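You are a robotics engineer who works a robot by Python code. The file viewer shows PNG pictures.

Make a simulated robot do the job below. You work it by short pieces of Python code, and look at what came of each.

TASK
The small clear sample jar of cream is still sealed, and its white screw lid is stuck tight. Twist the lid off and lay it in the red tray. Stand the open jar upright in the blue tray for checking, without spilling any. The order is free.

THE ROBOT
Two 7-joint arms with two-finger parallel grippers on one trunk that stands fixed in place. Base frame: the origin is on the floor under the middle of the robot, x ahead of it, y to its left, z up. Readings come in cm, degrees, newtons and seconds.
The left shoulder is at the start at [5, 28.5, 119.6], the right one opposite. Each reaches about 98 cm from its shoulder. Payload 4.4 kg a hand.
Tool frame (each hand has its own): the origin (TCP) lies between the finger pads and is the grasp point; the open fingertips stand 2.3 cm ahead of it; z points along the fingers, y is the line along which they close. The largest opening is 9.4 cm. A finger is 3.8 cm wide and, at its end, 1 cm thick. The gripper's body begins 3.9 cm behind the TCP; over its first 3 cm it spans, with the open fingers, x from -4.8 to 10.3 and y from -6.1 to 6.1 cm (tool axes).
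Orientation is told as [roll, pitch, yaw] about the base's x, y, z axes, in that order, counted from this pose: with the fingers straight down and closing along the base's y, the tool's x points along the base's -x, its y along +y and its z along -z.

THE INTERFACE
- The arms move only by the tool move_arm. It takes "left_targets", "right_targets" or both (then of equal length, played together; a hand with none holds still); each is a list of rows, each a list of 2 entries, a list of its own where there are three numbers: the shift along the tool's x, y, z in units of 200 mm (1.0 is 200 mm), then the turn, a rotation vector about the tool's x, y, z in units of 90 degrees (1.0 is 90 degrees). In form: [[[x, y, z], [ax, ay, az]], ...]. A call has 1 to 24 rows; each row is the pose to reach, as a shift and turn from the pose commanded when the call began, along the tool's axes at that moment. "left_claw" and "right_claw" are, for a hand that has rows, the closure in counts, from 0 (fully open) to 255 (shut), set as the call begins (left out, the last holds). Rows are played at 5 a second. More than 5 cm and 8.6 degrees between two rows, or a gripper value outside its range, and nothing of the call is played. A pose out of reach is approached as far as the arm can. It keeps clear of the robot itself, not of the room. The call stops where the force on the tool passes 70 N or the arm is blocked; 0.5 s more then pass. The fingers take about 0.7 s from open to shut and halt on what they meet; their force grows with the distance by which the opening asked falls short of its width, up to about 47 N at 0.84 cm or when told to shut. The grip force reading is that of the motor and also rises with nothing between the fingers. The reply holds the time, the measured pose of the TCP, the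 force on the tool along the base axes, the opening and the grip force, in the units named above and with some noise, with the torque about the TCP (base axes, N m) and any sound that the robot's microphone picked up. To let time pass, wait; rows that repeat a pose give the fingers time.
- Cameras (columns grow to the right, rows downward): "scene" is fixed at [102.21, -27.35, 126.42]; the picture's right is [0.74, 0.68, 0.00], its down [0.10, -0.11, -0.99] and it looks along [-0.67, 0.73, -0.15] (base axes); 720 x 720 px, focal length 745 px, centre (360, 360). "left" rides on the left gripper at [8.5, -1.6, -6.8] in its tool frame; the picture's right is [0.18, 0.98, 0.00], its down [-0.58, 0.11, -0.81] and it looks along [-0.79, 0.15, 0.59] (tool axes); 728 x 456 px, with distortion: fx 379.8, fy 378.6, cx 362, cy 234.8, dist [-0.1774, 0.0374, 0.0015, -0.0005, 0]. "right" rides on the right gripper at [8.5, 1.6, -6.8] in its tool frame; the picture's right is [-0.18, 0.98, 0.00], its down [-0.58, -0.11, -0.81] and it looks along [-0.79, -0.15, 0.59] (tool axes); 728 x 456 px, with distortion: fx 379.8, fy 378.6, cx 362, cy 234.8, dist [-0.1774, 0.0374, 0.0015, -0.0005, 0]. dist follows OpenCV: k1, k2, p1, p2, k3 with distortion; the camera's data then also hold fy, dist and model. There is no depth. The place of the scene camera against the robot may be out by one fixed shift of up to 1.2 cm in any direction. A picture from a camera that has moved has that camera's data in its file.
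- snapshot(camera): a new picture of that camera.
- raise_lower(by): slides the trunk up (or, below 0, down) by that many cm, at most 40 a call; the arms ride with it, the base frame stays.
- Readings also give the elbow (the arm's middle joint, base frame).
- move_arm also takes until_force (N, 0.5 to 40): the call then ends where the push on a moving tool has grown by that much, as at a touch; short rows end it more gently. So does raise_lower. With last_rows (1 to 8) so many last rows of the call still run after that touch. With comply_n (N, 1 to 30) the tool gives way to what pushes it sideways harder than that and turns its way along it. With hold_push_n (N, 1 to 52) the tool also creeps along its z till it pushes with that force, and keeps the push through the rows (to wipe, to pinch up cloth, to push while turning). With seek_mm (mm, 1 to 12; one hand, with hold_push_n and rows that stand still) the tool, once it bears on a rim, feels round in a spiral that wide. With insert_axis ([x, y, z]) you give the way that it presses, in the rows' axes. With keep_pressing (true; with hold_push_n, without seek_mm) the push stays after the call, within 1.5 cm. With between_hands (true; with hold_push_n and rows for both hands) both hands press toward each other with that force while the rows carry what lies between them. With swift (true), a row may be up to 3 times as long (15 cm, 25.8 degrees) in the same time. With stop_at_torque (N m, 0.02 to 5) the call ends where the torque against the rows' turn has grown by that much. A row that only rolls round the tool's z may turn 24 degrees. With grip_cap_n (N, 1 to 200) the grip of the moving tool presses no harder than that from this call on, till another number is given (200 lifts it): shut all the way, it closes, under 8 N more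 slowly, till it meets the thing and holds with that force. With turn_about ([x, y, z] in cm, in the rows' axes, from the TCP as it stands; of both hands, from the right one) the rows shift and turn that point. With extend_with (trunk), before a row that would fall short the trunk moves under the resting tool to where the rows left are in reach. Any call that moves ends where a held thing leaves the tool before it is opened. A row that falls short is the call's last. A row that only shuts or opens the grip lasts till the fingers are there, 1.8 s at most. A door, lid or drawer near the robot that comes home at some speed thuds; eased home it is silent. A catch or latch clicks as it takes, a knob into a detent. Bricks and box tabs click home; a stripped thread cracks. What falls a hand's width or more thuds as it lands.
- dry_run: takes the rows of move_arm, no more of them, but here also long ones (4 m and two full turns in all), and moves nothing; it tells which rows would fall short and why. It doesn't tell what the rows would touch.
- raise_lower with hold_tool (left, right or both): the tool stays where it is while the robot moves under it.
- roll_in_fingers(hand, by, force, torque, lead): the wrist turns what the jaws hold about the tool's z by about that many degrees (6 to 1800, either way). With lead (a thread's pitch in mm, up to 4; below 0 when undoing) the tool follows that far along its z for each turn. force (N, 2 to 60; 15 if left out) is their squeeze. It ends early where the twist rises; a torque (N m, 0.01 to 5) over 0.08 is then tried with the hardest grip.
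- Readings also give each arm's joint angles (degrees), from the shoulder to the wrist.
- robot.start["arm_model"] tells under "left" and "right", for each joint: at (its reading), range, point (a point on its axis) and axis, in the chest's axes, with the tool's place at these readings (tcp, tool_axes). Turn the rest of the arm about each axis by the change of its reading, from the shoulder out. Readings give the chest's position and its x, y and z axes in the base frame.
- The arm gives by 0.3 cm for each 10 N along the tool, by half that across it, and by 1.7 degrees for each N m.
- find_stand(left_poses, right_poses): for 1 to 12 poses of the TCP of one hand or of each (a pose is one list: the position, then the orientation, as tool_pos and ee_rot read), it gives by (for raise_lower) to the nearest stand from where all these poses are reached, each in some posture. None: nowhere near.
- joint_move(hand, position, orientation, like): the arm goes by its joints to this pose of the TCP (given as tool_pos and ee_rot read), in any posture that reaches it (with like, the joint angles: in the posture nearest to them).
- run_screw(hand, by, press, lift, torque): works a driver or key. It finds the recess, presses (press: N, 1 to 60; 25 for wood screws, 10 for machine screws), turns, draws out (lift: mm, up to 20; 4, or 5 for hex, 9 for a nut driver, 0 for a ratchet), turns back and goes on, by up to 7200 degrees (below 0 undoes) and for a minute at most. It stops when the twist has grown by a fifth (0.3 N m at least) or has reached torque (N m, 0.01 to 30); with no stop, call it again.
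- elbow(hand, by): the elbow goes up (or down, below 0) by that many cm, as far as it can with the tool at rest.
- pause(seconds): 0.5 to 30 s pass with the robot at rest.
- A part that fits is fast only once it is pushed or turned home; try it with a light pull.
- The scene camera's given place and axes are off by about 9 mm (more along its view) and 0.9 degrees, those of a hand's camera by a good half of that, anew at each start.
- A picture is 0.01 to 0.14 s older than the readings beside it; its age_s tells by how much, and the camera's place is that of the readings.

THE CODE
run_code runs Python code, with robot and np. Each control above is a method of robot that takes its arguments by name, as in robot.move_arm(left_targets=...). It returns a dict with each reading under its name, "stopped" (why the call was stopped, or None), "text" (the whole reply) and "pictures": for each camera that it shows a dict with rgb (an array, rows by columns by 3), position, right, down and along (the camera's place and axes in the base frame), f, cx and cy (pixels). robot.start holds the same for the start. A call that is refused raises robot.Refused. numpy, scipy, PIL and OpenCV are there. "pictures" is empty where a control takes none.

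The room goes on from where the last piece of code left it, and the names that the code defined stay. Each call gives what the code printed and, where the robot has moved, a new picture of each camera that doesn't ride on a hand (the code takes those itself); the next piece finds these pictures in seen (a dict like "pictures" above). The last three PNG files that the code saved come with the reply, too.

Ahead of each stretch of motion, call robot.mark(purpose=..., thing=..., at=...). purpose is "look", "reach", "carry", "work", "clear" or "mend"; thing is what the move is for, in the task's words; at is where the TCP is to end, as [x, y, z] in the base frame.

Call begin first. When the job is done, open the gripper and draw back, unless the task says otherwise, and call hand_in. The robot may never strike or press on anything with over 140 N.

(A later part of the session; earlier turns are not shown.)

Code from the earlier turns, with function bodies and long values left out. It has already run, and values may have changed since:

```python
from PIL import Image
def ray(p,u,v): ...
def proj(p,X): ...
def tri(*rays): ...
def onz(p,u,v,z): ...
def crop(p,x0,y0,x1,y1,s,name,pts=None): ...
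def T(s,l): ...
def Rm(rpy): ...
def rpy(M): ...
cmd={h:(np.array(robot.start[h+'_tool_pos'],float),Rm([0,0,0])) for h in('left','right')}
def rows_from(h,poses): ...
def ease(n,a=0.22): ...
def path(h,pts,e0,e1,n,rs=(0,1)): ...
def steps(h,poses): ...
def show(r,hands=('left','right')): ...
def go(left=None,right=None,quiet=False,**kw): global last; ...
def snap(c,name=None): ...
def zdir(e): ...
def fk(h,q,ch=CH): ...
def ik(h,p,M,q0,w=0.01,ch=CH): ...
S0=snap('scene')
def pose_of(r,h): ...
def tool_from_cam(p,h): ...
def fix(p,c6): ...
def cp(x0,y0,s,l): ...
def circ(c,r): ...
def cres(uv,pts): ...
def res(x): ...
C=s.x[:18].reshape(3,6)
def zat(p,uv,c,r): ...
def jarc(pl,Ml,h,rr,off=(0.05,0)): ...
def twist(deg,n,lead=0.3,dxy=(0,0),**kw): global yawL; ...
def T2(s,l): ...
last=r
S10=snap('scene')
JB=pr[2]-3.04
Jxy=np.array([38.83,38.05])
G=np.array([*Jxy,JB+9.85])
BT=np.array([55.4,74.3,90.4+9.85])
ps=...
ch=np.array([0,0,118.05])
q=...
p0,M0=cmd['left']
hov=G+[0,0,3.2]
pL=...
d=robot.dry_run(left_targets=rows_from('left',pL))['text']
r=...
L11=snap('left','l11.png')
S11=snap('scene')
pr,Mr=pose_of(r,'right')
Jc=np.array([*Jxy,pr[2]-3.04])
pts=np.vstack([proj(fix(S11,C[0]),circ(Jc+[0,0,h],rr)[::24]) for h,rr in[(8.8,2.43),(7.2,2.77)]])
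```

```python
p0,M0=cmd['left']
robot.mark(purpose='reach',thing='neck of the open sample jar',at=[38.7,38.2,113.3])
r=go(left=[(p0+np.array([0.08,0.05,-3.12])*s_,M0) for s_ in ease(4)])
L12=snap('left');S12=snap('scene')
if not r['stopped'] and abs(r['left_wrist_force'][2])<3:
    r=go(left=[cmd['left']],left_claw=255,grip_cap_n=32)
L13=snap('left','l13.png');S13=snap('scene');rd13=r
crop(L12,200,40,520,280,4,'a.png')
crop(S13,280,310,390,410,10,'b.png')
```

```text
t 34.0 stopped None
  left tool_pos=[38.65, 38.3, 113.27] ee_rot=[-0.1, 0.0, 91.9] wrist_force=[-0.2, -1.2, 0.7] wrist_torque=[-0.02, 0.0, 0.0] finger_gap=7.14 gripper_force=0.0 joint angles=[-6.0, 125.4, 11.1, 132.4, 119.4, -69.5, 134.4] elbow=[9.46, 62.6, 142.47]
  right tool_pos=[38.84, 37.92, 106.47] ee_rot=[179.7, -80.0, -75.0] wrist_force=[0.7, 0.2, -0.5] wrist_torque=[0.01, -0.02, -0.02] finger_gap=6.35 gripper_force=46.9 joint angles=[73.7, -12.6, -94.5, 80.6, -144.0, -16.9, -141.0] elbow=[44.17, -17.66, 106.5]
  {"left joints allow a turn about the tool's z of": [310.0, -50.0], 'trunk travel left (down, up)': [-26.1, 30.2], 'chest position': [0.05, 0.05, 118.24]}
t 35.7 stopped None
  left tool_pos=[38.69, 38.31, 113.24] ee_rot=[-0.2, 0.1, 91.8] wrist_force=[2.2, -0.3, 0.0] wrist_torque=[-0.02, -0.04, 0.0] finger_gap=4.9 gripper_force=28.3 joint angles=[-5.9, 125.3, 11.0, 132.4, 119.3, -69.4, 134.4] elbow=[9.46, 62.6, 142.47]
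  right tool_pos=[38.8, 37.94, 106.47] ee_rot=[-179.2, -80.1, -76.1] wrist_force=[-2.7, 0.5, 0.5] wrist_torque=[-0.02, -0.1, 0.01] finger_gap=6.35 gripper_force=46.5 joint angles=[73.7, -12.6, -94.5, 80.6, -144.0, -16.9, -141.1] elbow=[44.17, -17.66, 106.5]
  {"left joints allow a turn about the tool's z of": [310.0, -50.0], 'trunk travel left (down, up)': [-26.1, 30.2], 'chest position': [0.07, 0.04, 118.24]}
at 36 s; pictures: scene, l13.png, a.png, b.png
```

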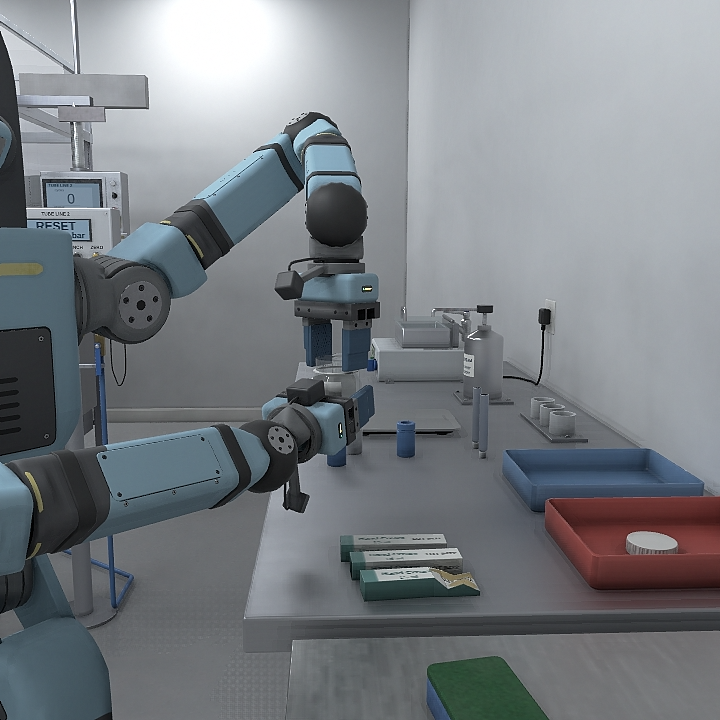

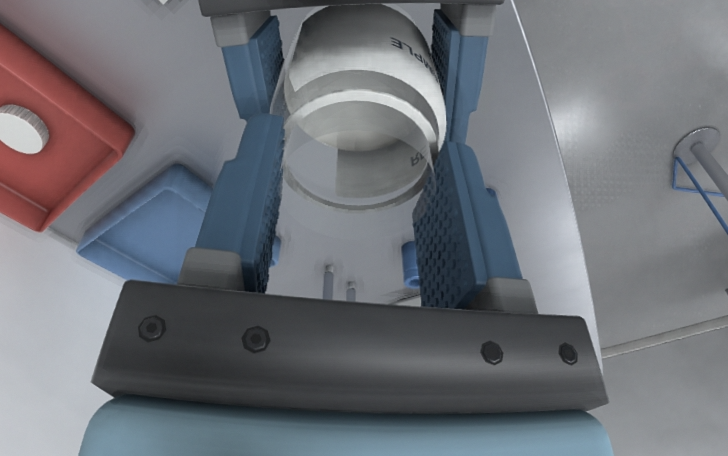

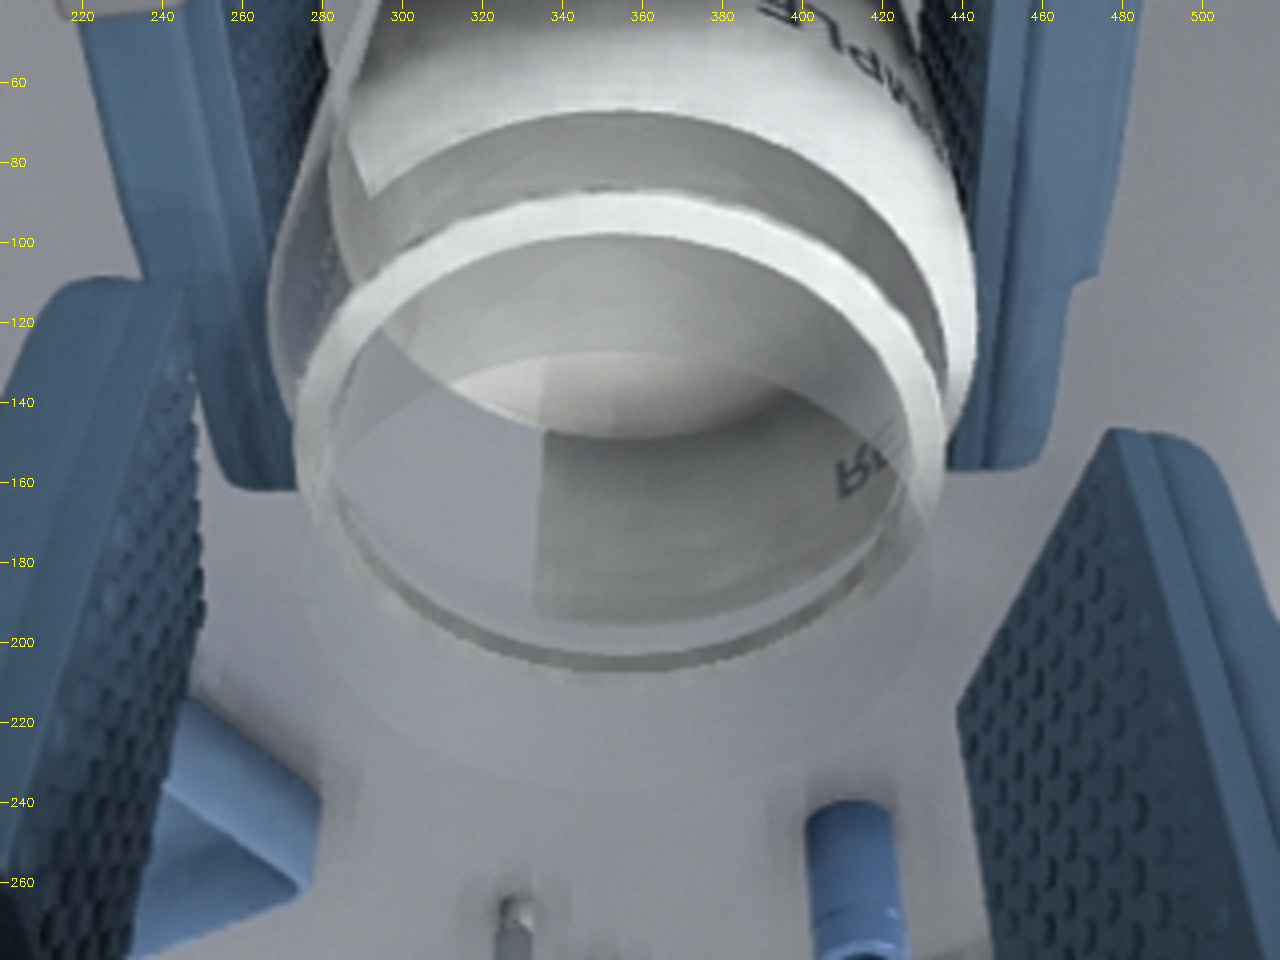

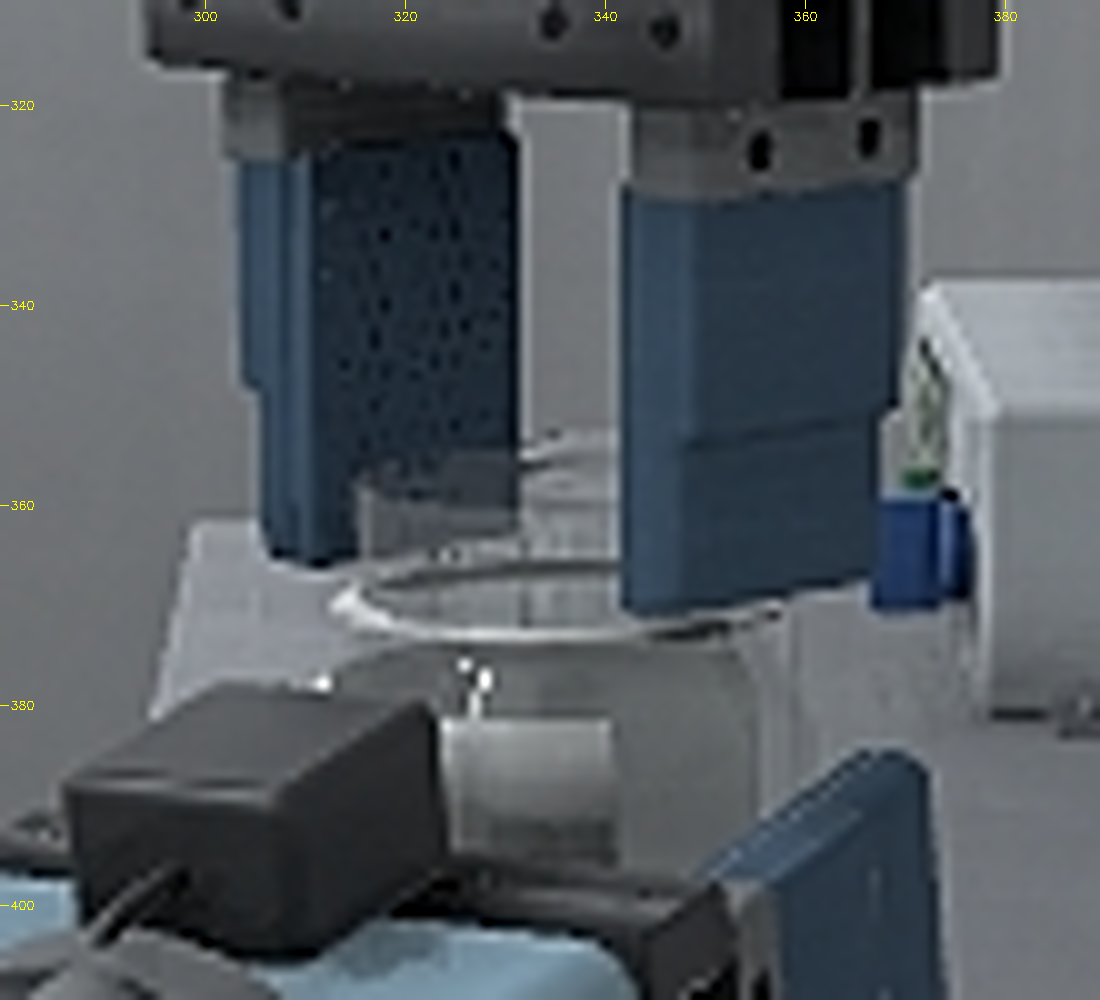

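```python
hJ=rd13['left_tool_pos'][2]-(rd13['right_tool_pos'][2]-3.04);print(hJ)
pr0,MR=cmd['right'];back=pr0-np.array([MR[0,2],MR[1,2],0])*10+[0,0,1.5]
p0,M0=cmd['left'];BT=np.array([55.6,74.5,90.45+hJ+1.0])
pL=path('left',[p0+[-1.2,5,0],[45,57,111.5],[53.2,70.6,107],[BT[0],BT[1],BT[2]+2.2],BT],[0,0,92],[0,0,92],22)
ss=np.r_[ease(9),np.ones(13)]
pR=[(pr0+(back-pr0)*s_,MR) for s_ in ss]
print(steps('left',pL),steps('right',pR));print(np.array([p for p,_ in pL]))
d=robot.dry_run(left_targets=rows_from('left',pL+[(BT-[0,0,2],M0)]),right_targets=rows_from('right',pR+pR[-1:]))['text'];print(d)
if 'every row' in d:
    robot.mark(purpose='clear',thing='right hand lets the jar body go',at=back.round(1).tolist())
    r=go(right=[cmd['right']],right_claw=0)
L14=snap('left','l14.png');S14=snap('scene')
crop(S14,270,310,400,440,8,'b.png')
```

```text
9.810000000000002
(np.float64(2.71), np.float64(0.0)) (np.float64(1.34), np.float64(0.0))
[[ 38.64  38.8  113.36]
 [ 38.26  39.91 113.36]
 [ 37.88  41.41 113.36]
 [ 37.71  43.26 113.36]
 [ 38.05  45.44 113.29]
 [ 38.94  47.69 113.09]
 [ 40.21  49.9  112.8 ]
 [ 41.7   52.08 112.44]
 [ 43.23  54.24 112.04]
 [ 44.64  56.38 111.62]
 [ 45.86  58.52 111.19]
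 [ 47.12  60.67 110.69]
 [ 48.41  62.81 110.12]
 [ 49.7   64.92 109.46]
 [ 50.97  66.97 108.7 ]
 [ 52.19  68.95 107.84]
 [ 53.34  70.83 106.87]
 [ 54.61  72.89 105.65]
 [ 55.43  74.23 104.34]
 [ 55.6   74.5  103.15]
 [ 55.6   74.5  102.04]
 [ 55.6   74.5  101.26]]
every row is in reach
t 36.5 stopped None
  left tool_pos=[38.61, 38.46, 113.09] ee_rot=[-0.2, 0.0, 91.8] wrist_force=[0.0, -0.1, 0.1] wrist_torque=[-0.03, -0.02, 0.01] finger_gap=4.9 gripper_force=28.1 joint angles=[-6.0, 125.3, 11.0, 132.5, 119.3, -69.4, 134.4] elbow=[9.46, 62.6, 142.47]
  right tool_pos=[38.87, 37.95, 106.46] ee_rot=[-179.2, -80.1, -76.1] wrist_force=[-0.2, 0.5, -0.7] wrist_torque=[0.01, 0.03, 0.01] finger_gap=9.4 gripper_force=0.0 joint angles=[73.8, -12.6, -94.6, 80.5, -144.0, -17.0, -141.0] elbow=[44.17, -17.66, 106.5]
  {"right joints allow a turn about the tool's z of": [330.0, -40.0], 'trunk travel left (down, up)': [-26.1, 30.2], 'chest position': [0.06, 0.05, 118.24]}
at 37 s; pictures: scene, l14.png, b.png
```

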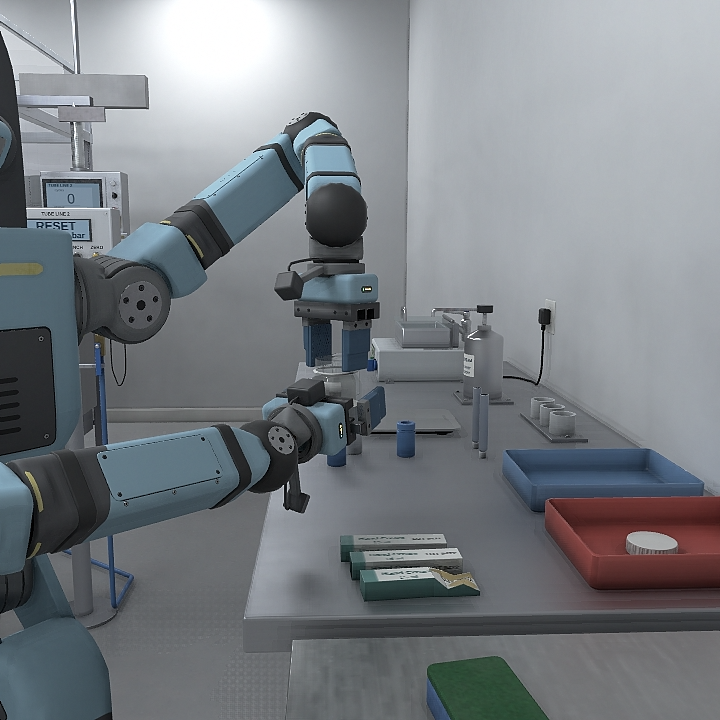

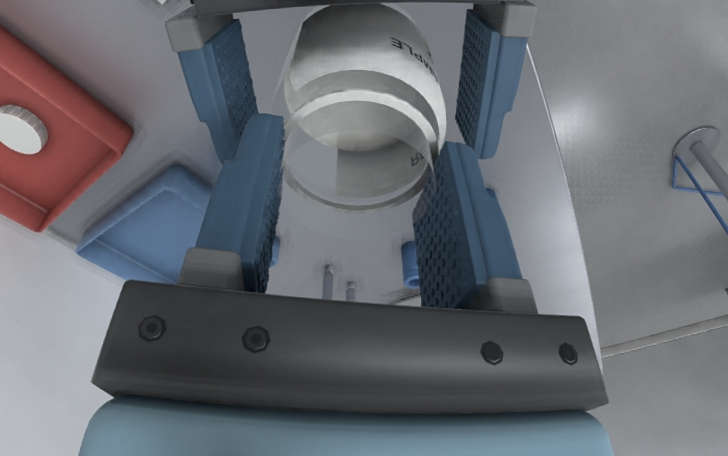

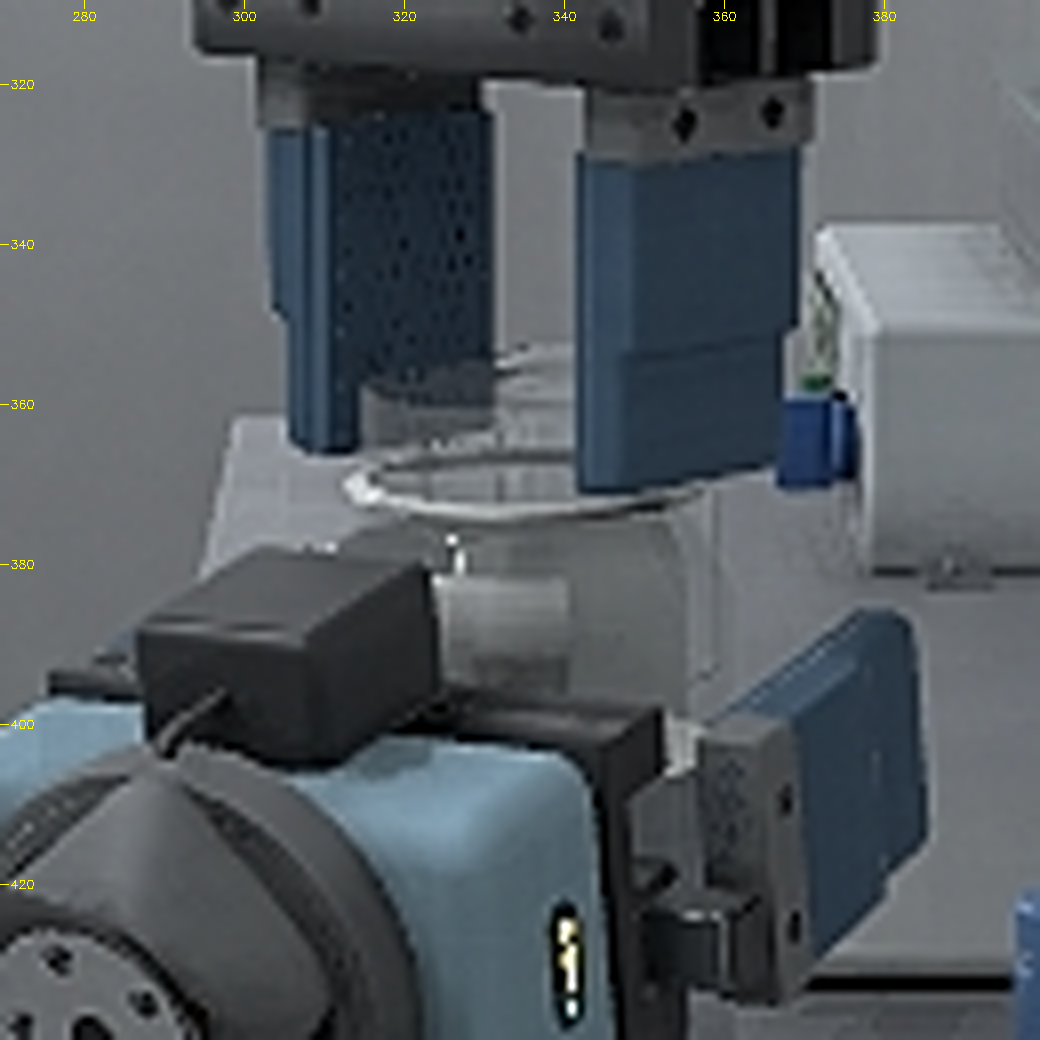

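```python
robot.mark(purpose='carry',thing='open sample jar, into the blue tray',at=[55.6,74.5,100.2])
r=go(left=pL,right=pR)
L15=snap('left','l15.png')
if not r['stopped'] and r['left_finger_gap']>4.6:
    p0,M0=cmd['left']
    r=go(left=[(p0+[0,0,-z],M0) for z in(0.3,0.55,0.75,0.95,1.15,1.35,1.55,1.75)],until_force=4)
L16=snap('left','l16.png');S16=snap('scene')
crop(S16,490,360,720,530,5,'a.png')
```

```text
t 41.4 stopped None
  left tool_pos=[55.64, 74.47, 100.88] ee_rot=[-0.2, 0.0, 91.8] wrist_force=[0.5, -0.5, -0.8] wrist_torque=[0.01, 0.0, -0.04] finger_gap=4.9 gripper_force=28.1 joint angles=[-42.0, 115.2, 15.1, 72.8, 118.3, -68.9, 81.9] elbow=[18.74, 66.3, 130.77]
  right tool_pos=[41.38, 28.39, 107.94] ee_rot=[-179.2, -80.1, -76.0] wrist_force=[-0.3, -0.7, 0.7] wrist_torque=[0.02, -0.01, 0.02] finger_gap=9.4 gripper_force=0.0 joint angles=[76.7, 0.6, -94.5, 93.0, -143.6, -17.8, -139.4] elbow=[45.94, -26.95, 108.54]
  {"left joints allow a turn about the tool's z of": [250.0, -110.0], "right joints allow a turn about the tool's z of": [330.0, -50.0], 'trunk travel left (down, up)': [-26.1, 30.2], 'chest position': [0.06, 0.06, 118.24]}
t 43.0 stopped stopped in row 6 (left hand): the force on the tool changed by as much as was asked; the commanded pose now lies on the row's line, as far along as the tool got
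  left tool_pos=[55.64, 74.57, 100.23] ee_rot=[-0.3, 0.1, 91.8] wrist_force=[0.1, 0.2, 2.9] wrist_torque=[-0.01, -0.03, -0.01] finger_gap=4.9 gripper_force=27.8 joint angles=[-43.0, 115.1, 15.3, 72.7, 118.4, -68.1, 81.8] elbow=[18.62, 66.37, 130.24]
  right tool_pos=[41.35, 28.36, 107.97] ee_rot=[-179.1, -80.1, -76.2] wrist_force=[-0.1, -0.4, 0.6] wrist_torque=[-0.02, -0.02, 0.01] finger_gap=9.4 gripper_force=0.1 joint angles=[76.7, 0.6, -94.5, 93.0, -143.6, -17.8, -139.4] elbow=[46.08, -27.16, 108.64]
  {"left joints allow a turn about the tool's z of": [250.0, -110.0], 'trunk travel left (down, up)': [-26.2, 30.2], 'chest position': [0.02, 0.01, 118.24], 'stopped in row 6 (left hand)': "the force on the tool changed by as much as was asked; the commanded pose now lies on the row's line, as far along as the tool got"}
at 43 s; pictures: scene, l15.png, l16.png, a.png
```

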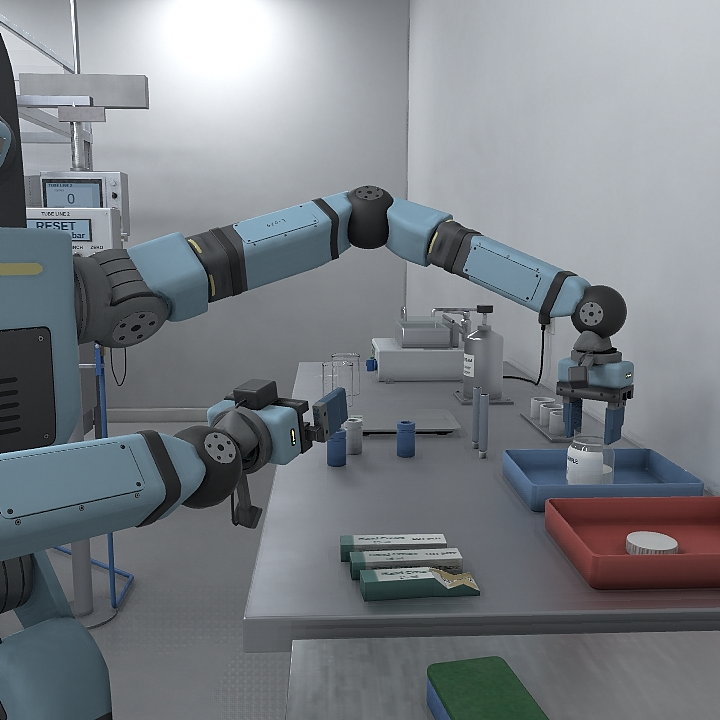

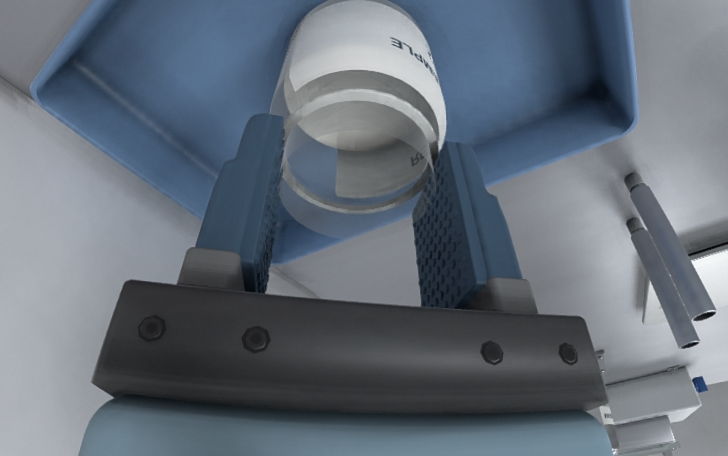

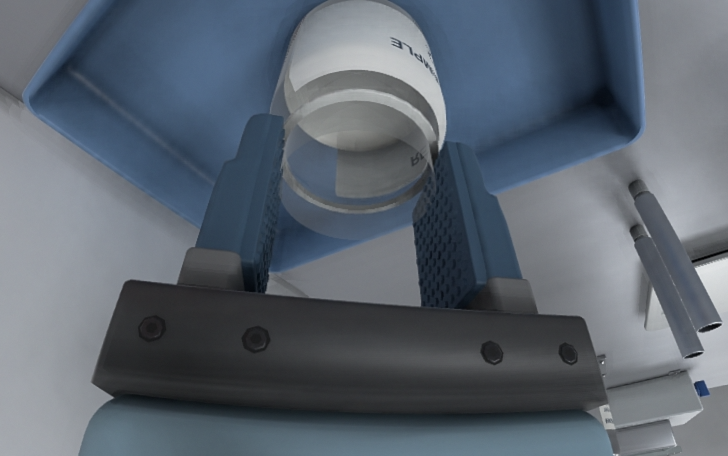

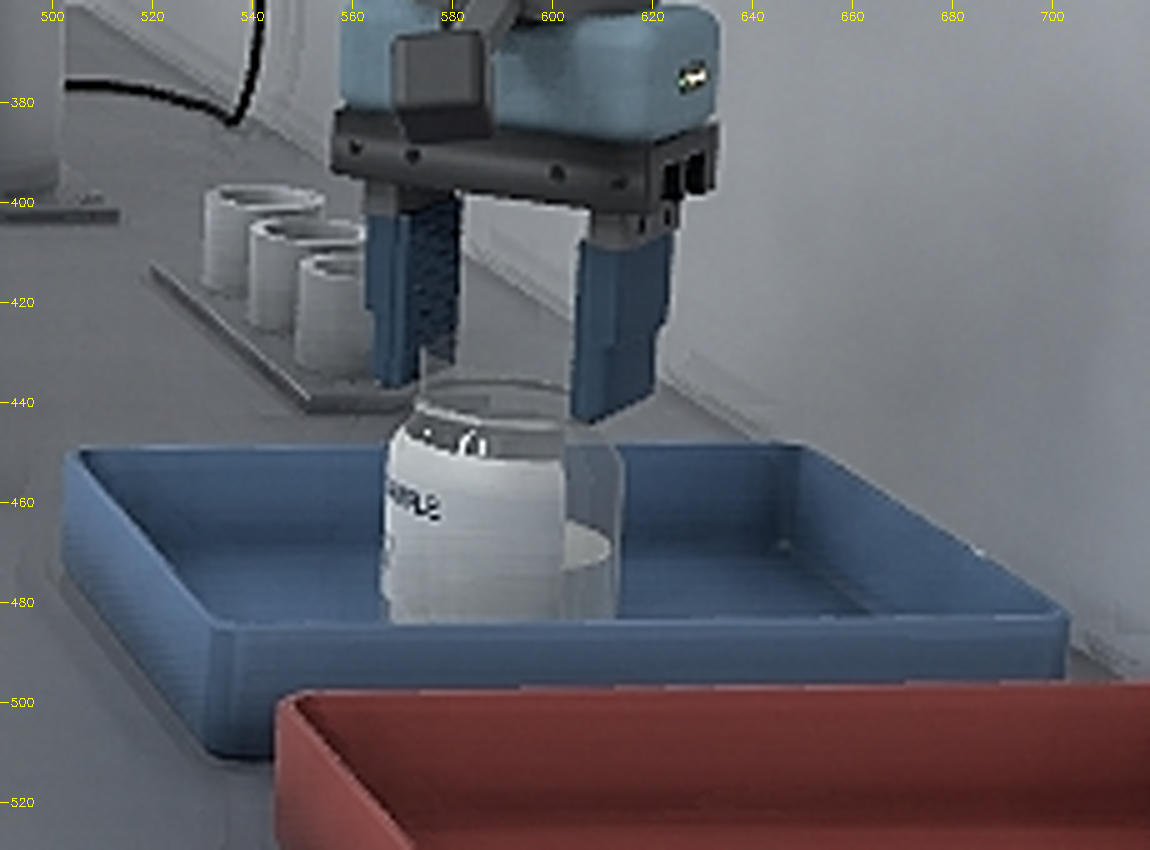

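```python
p0,M0=cmd['left'];end=np.array([48,63,116.])
robot.mark(purpose='clear',thing='open sample jar in the blue tray',at=end.tolist())
r=go(left=[(p0,M0)],left_claw=0,grip_cap_n=200)
if r['left_finger_gap']>8:
    pL=path('left',[p0+[0,0,3.5],p0+[-2,-3,9.5],end],rpy(M0),rpy(M0),11)
    print(steps('left',pL))
    r=go(left=pL)
L17=snap('left','l17.png');S17=snap('scene')
crop(S17,480,400,720,600,5,'a.png')
a=S0['rgb'].astype(int);b=S17['rgb'].astype(int)
Image.fromarray(np.clip(np.abs(a-b)*3,0,255).astype('uint8')).save('d.png')
```

```text
t 44.0 stopped None
  left tool_pos=[55.62, 74.57, 100.19] ee_rot=[-0.3, 0.1, 91.8] wrist_force=[0.8, 0.6, 0.0] wrist_torque=[-0.02, 0.01, 0.01] finger_gap=9.38 gripper_force=0.0 joint angles=[-42.9, 115.1, 15.3, 72.8, 118.4, -68.1, 81.8] elbow=[18.62, 66.37, 130.24]
  right tool_pos=[41.37, 28.38, 107.96] ee_rot=[-179.2, -80.1, -76.1] wrist_force=[-0.3, 0.2, -0.5] wrist_torque=[-0.04, -0.01, 0.01] finger_gap=9.4 gripper_force=0.0 joint angles=[76.7, 0.6, -94.5, 93.0, -143.6, -17.8, -139.4] elbow=[46.08, -27.16, 108.64]
  {"left joints allow a turn about the tool's z of": [250.0, -110.0], 'trunk travel left (down, up)': [-26.2, 30.2], 'chest position': [0.05, 0.04, 118.24]}
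(np.float64(2.59), np.float64(0.0))
t 46.6 stopped None
  left tool_pos=[47.89, 63.08, 116.13] ee_rot=[-0.4, 0.0, 91.9] wrist_force=[0.2, 0.8, 0.4] wrist_torque=[0.01, 0.0, 0.0] finger_gap=9.38 gripper_force=0.0 joint angles=[-3.4, 112.3, 2.8, 98.1, 112.0, -85.8, 100.6] elbow=[8.14, 67.38, 134.02]
  right tool_pos=[41.36, 28.36, 107.96] ee_rot=[-179.1, -80.1, -76.2] wrist_force=[0.4, 0.4, 0.2] wrist_torque=[0.01, 0.01, 0.03] finger_gap=9.4 gripper_force=0.1 joint angles=[76.7, 0.6, -94.5, 93.0, -143.6, -17.8, -139.5] elbow=[46.08, -27.16, 108.64]
  {"left joints allow a turn about the tool's z of": [270.0, -90.0], 'trunk travel left (down, up)': [-26.2, 30.2], 'chest position': [0.04, 0.02, 118.27]}
at 47 s; pictures: scene, l17.png, a.png, d.png
```

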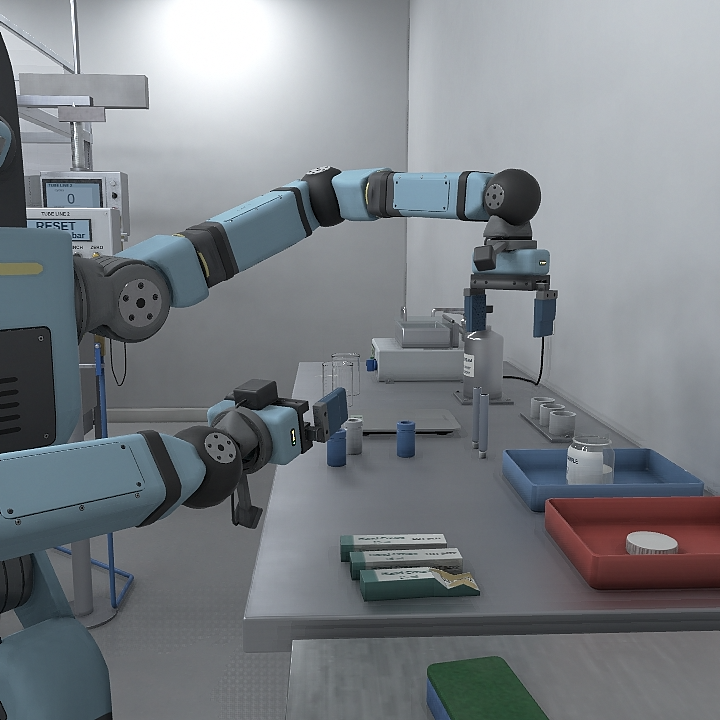

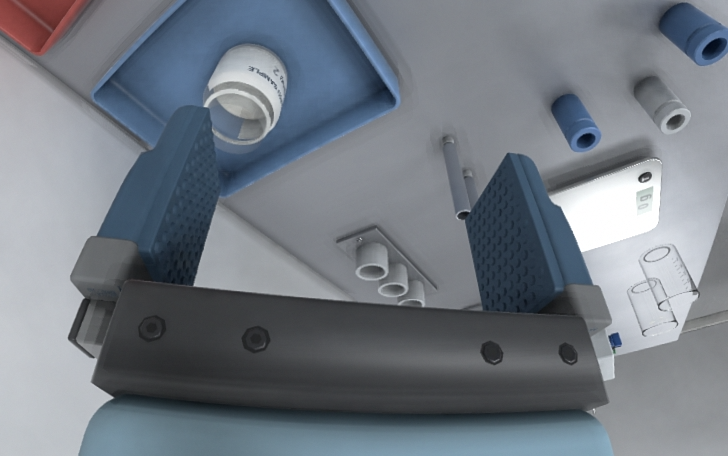

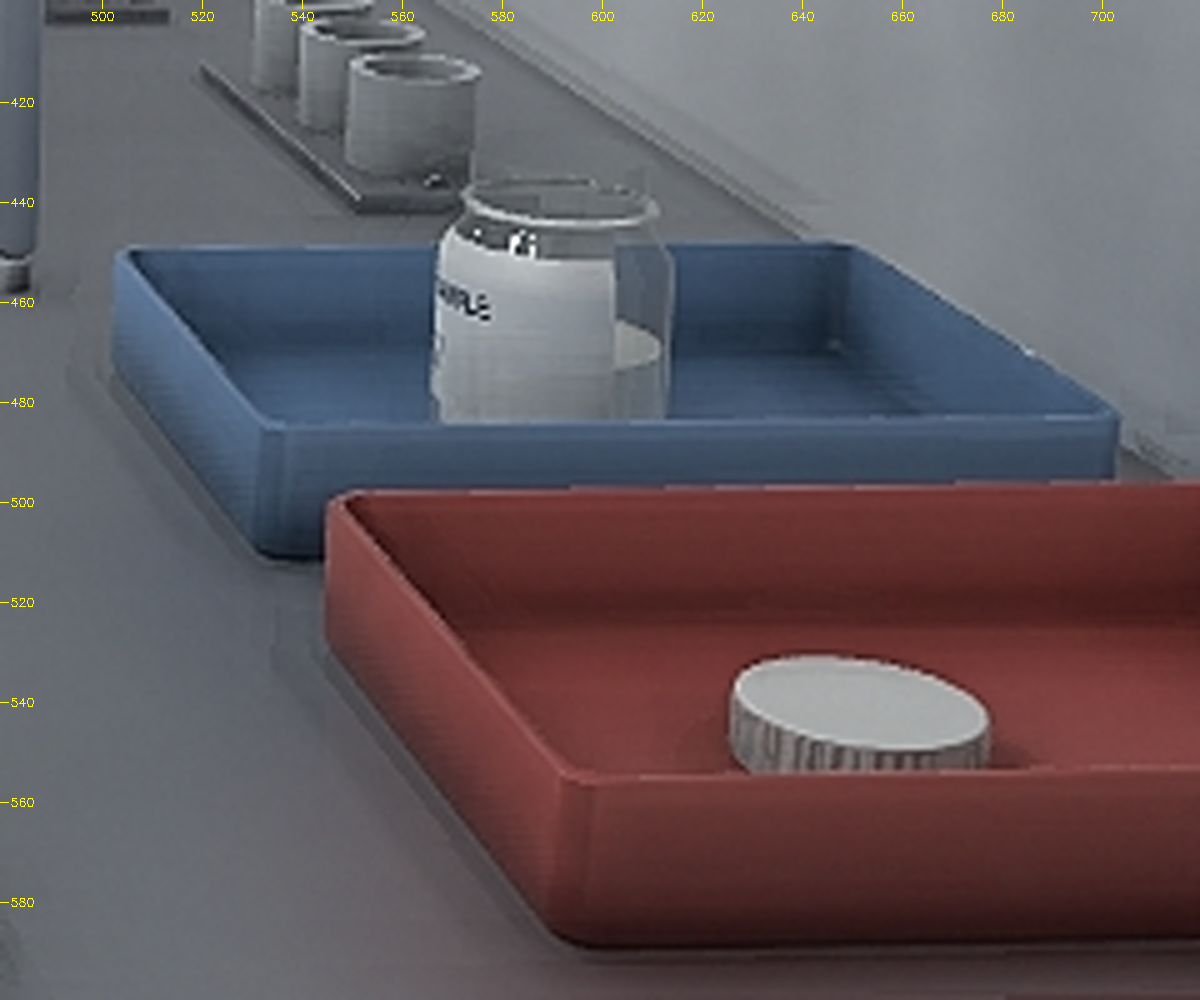

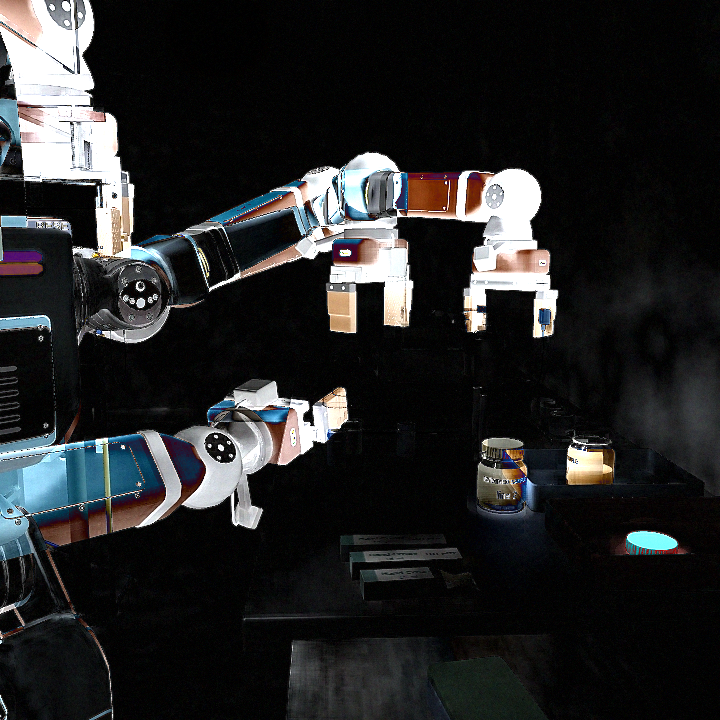

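Request:
hand_in()

```text
Handed in.
```

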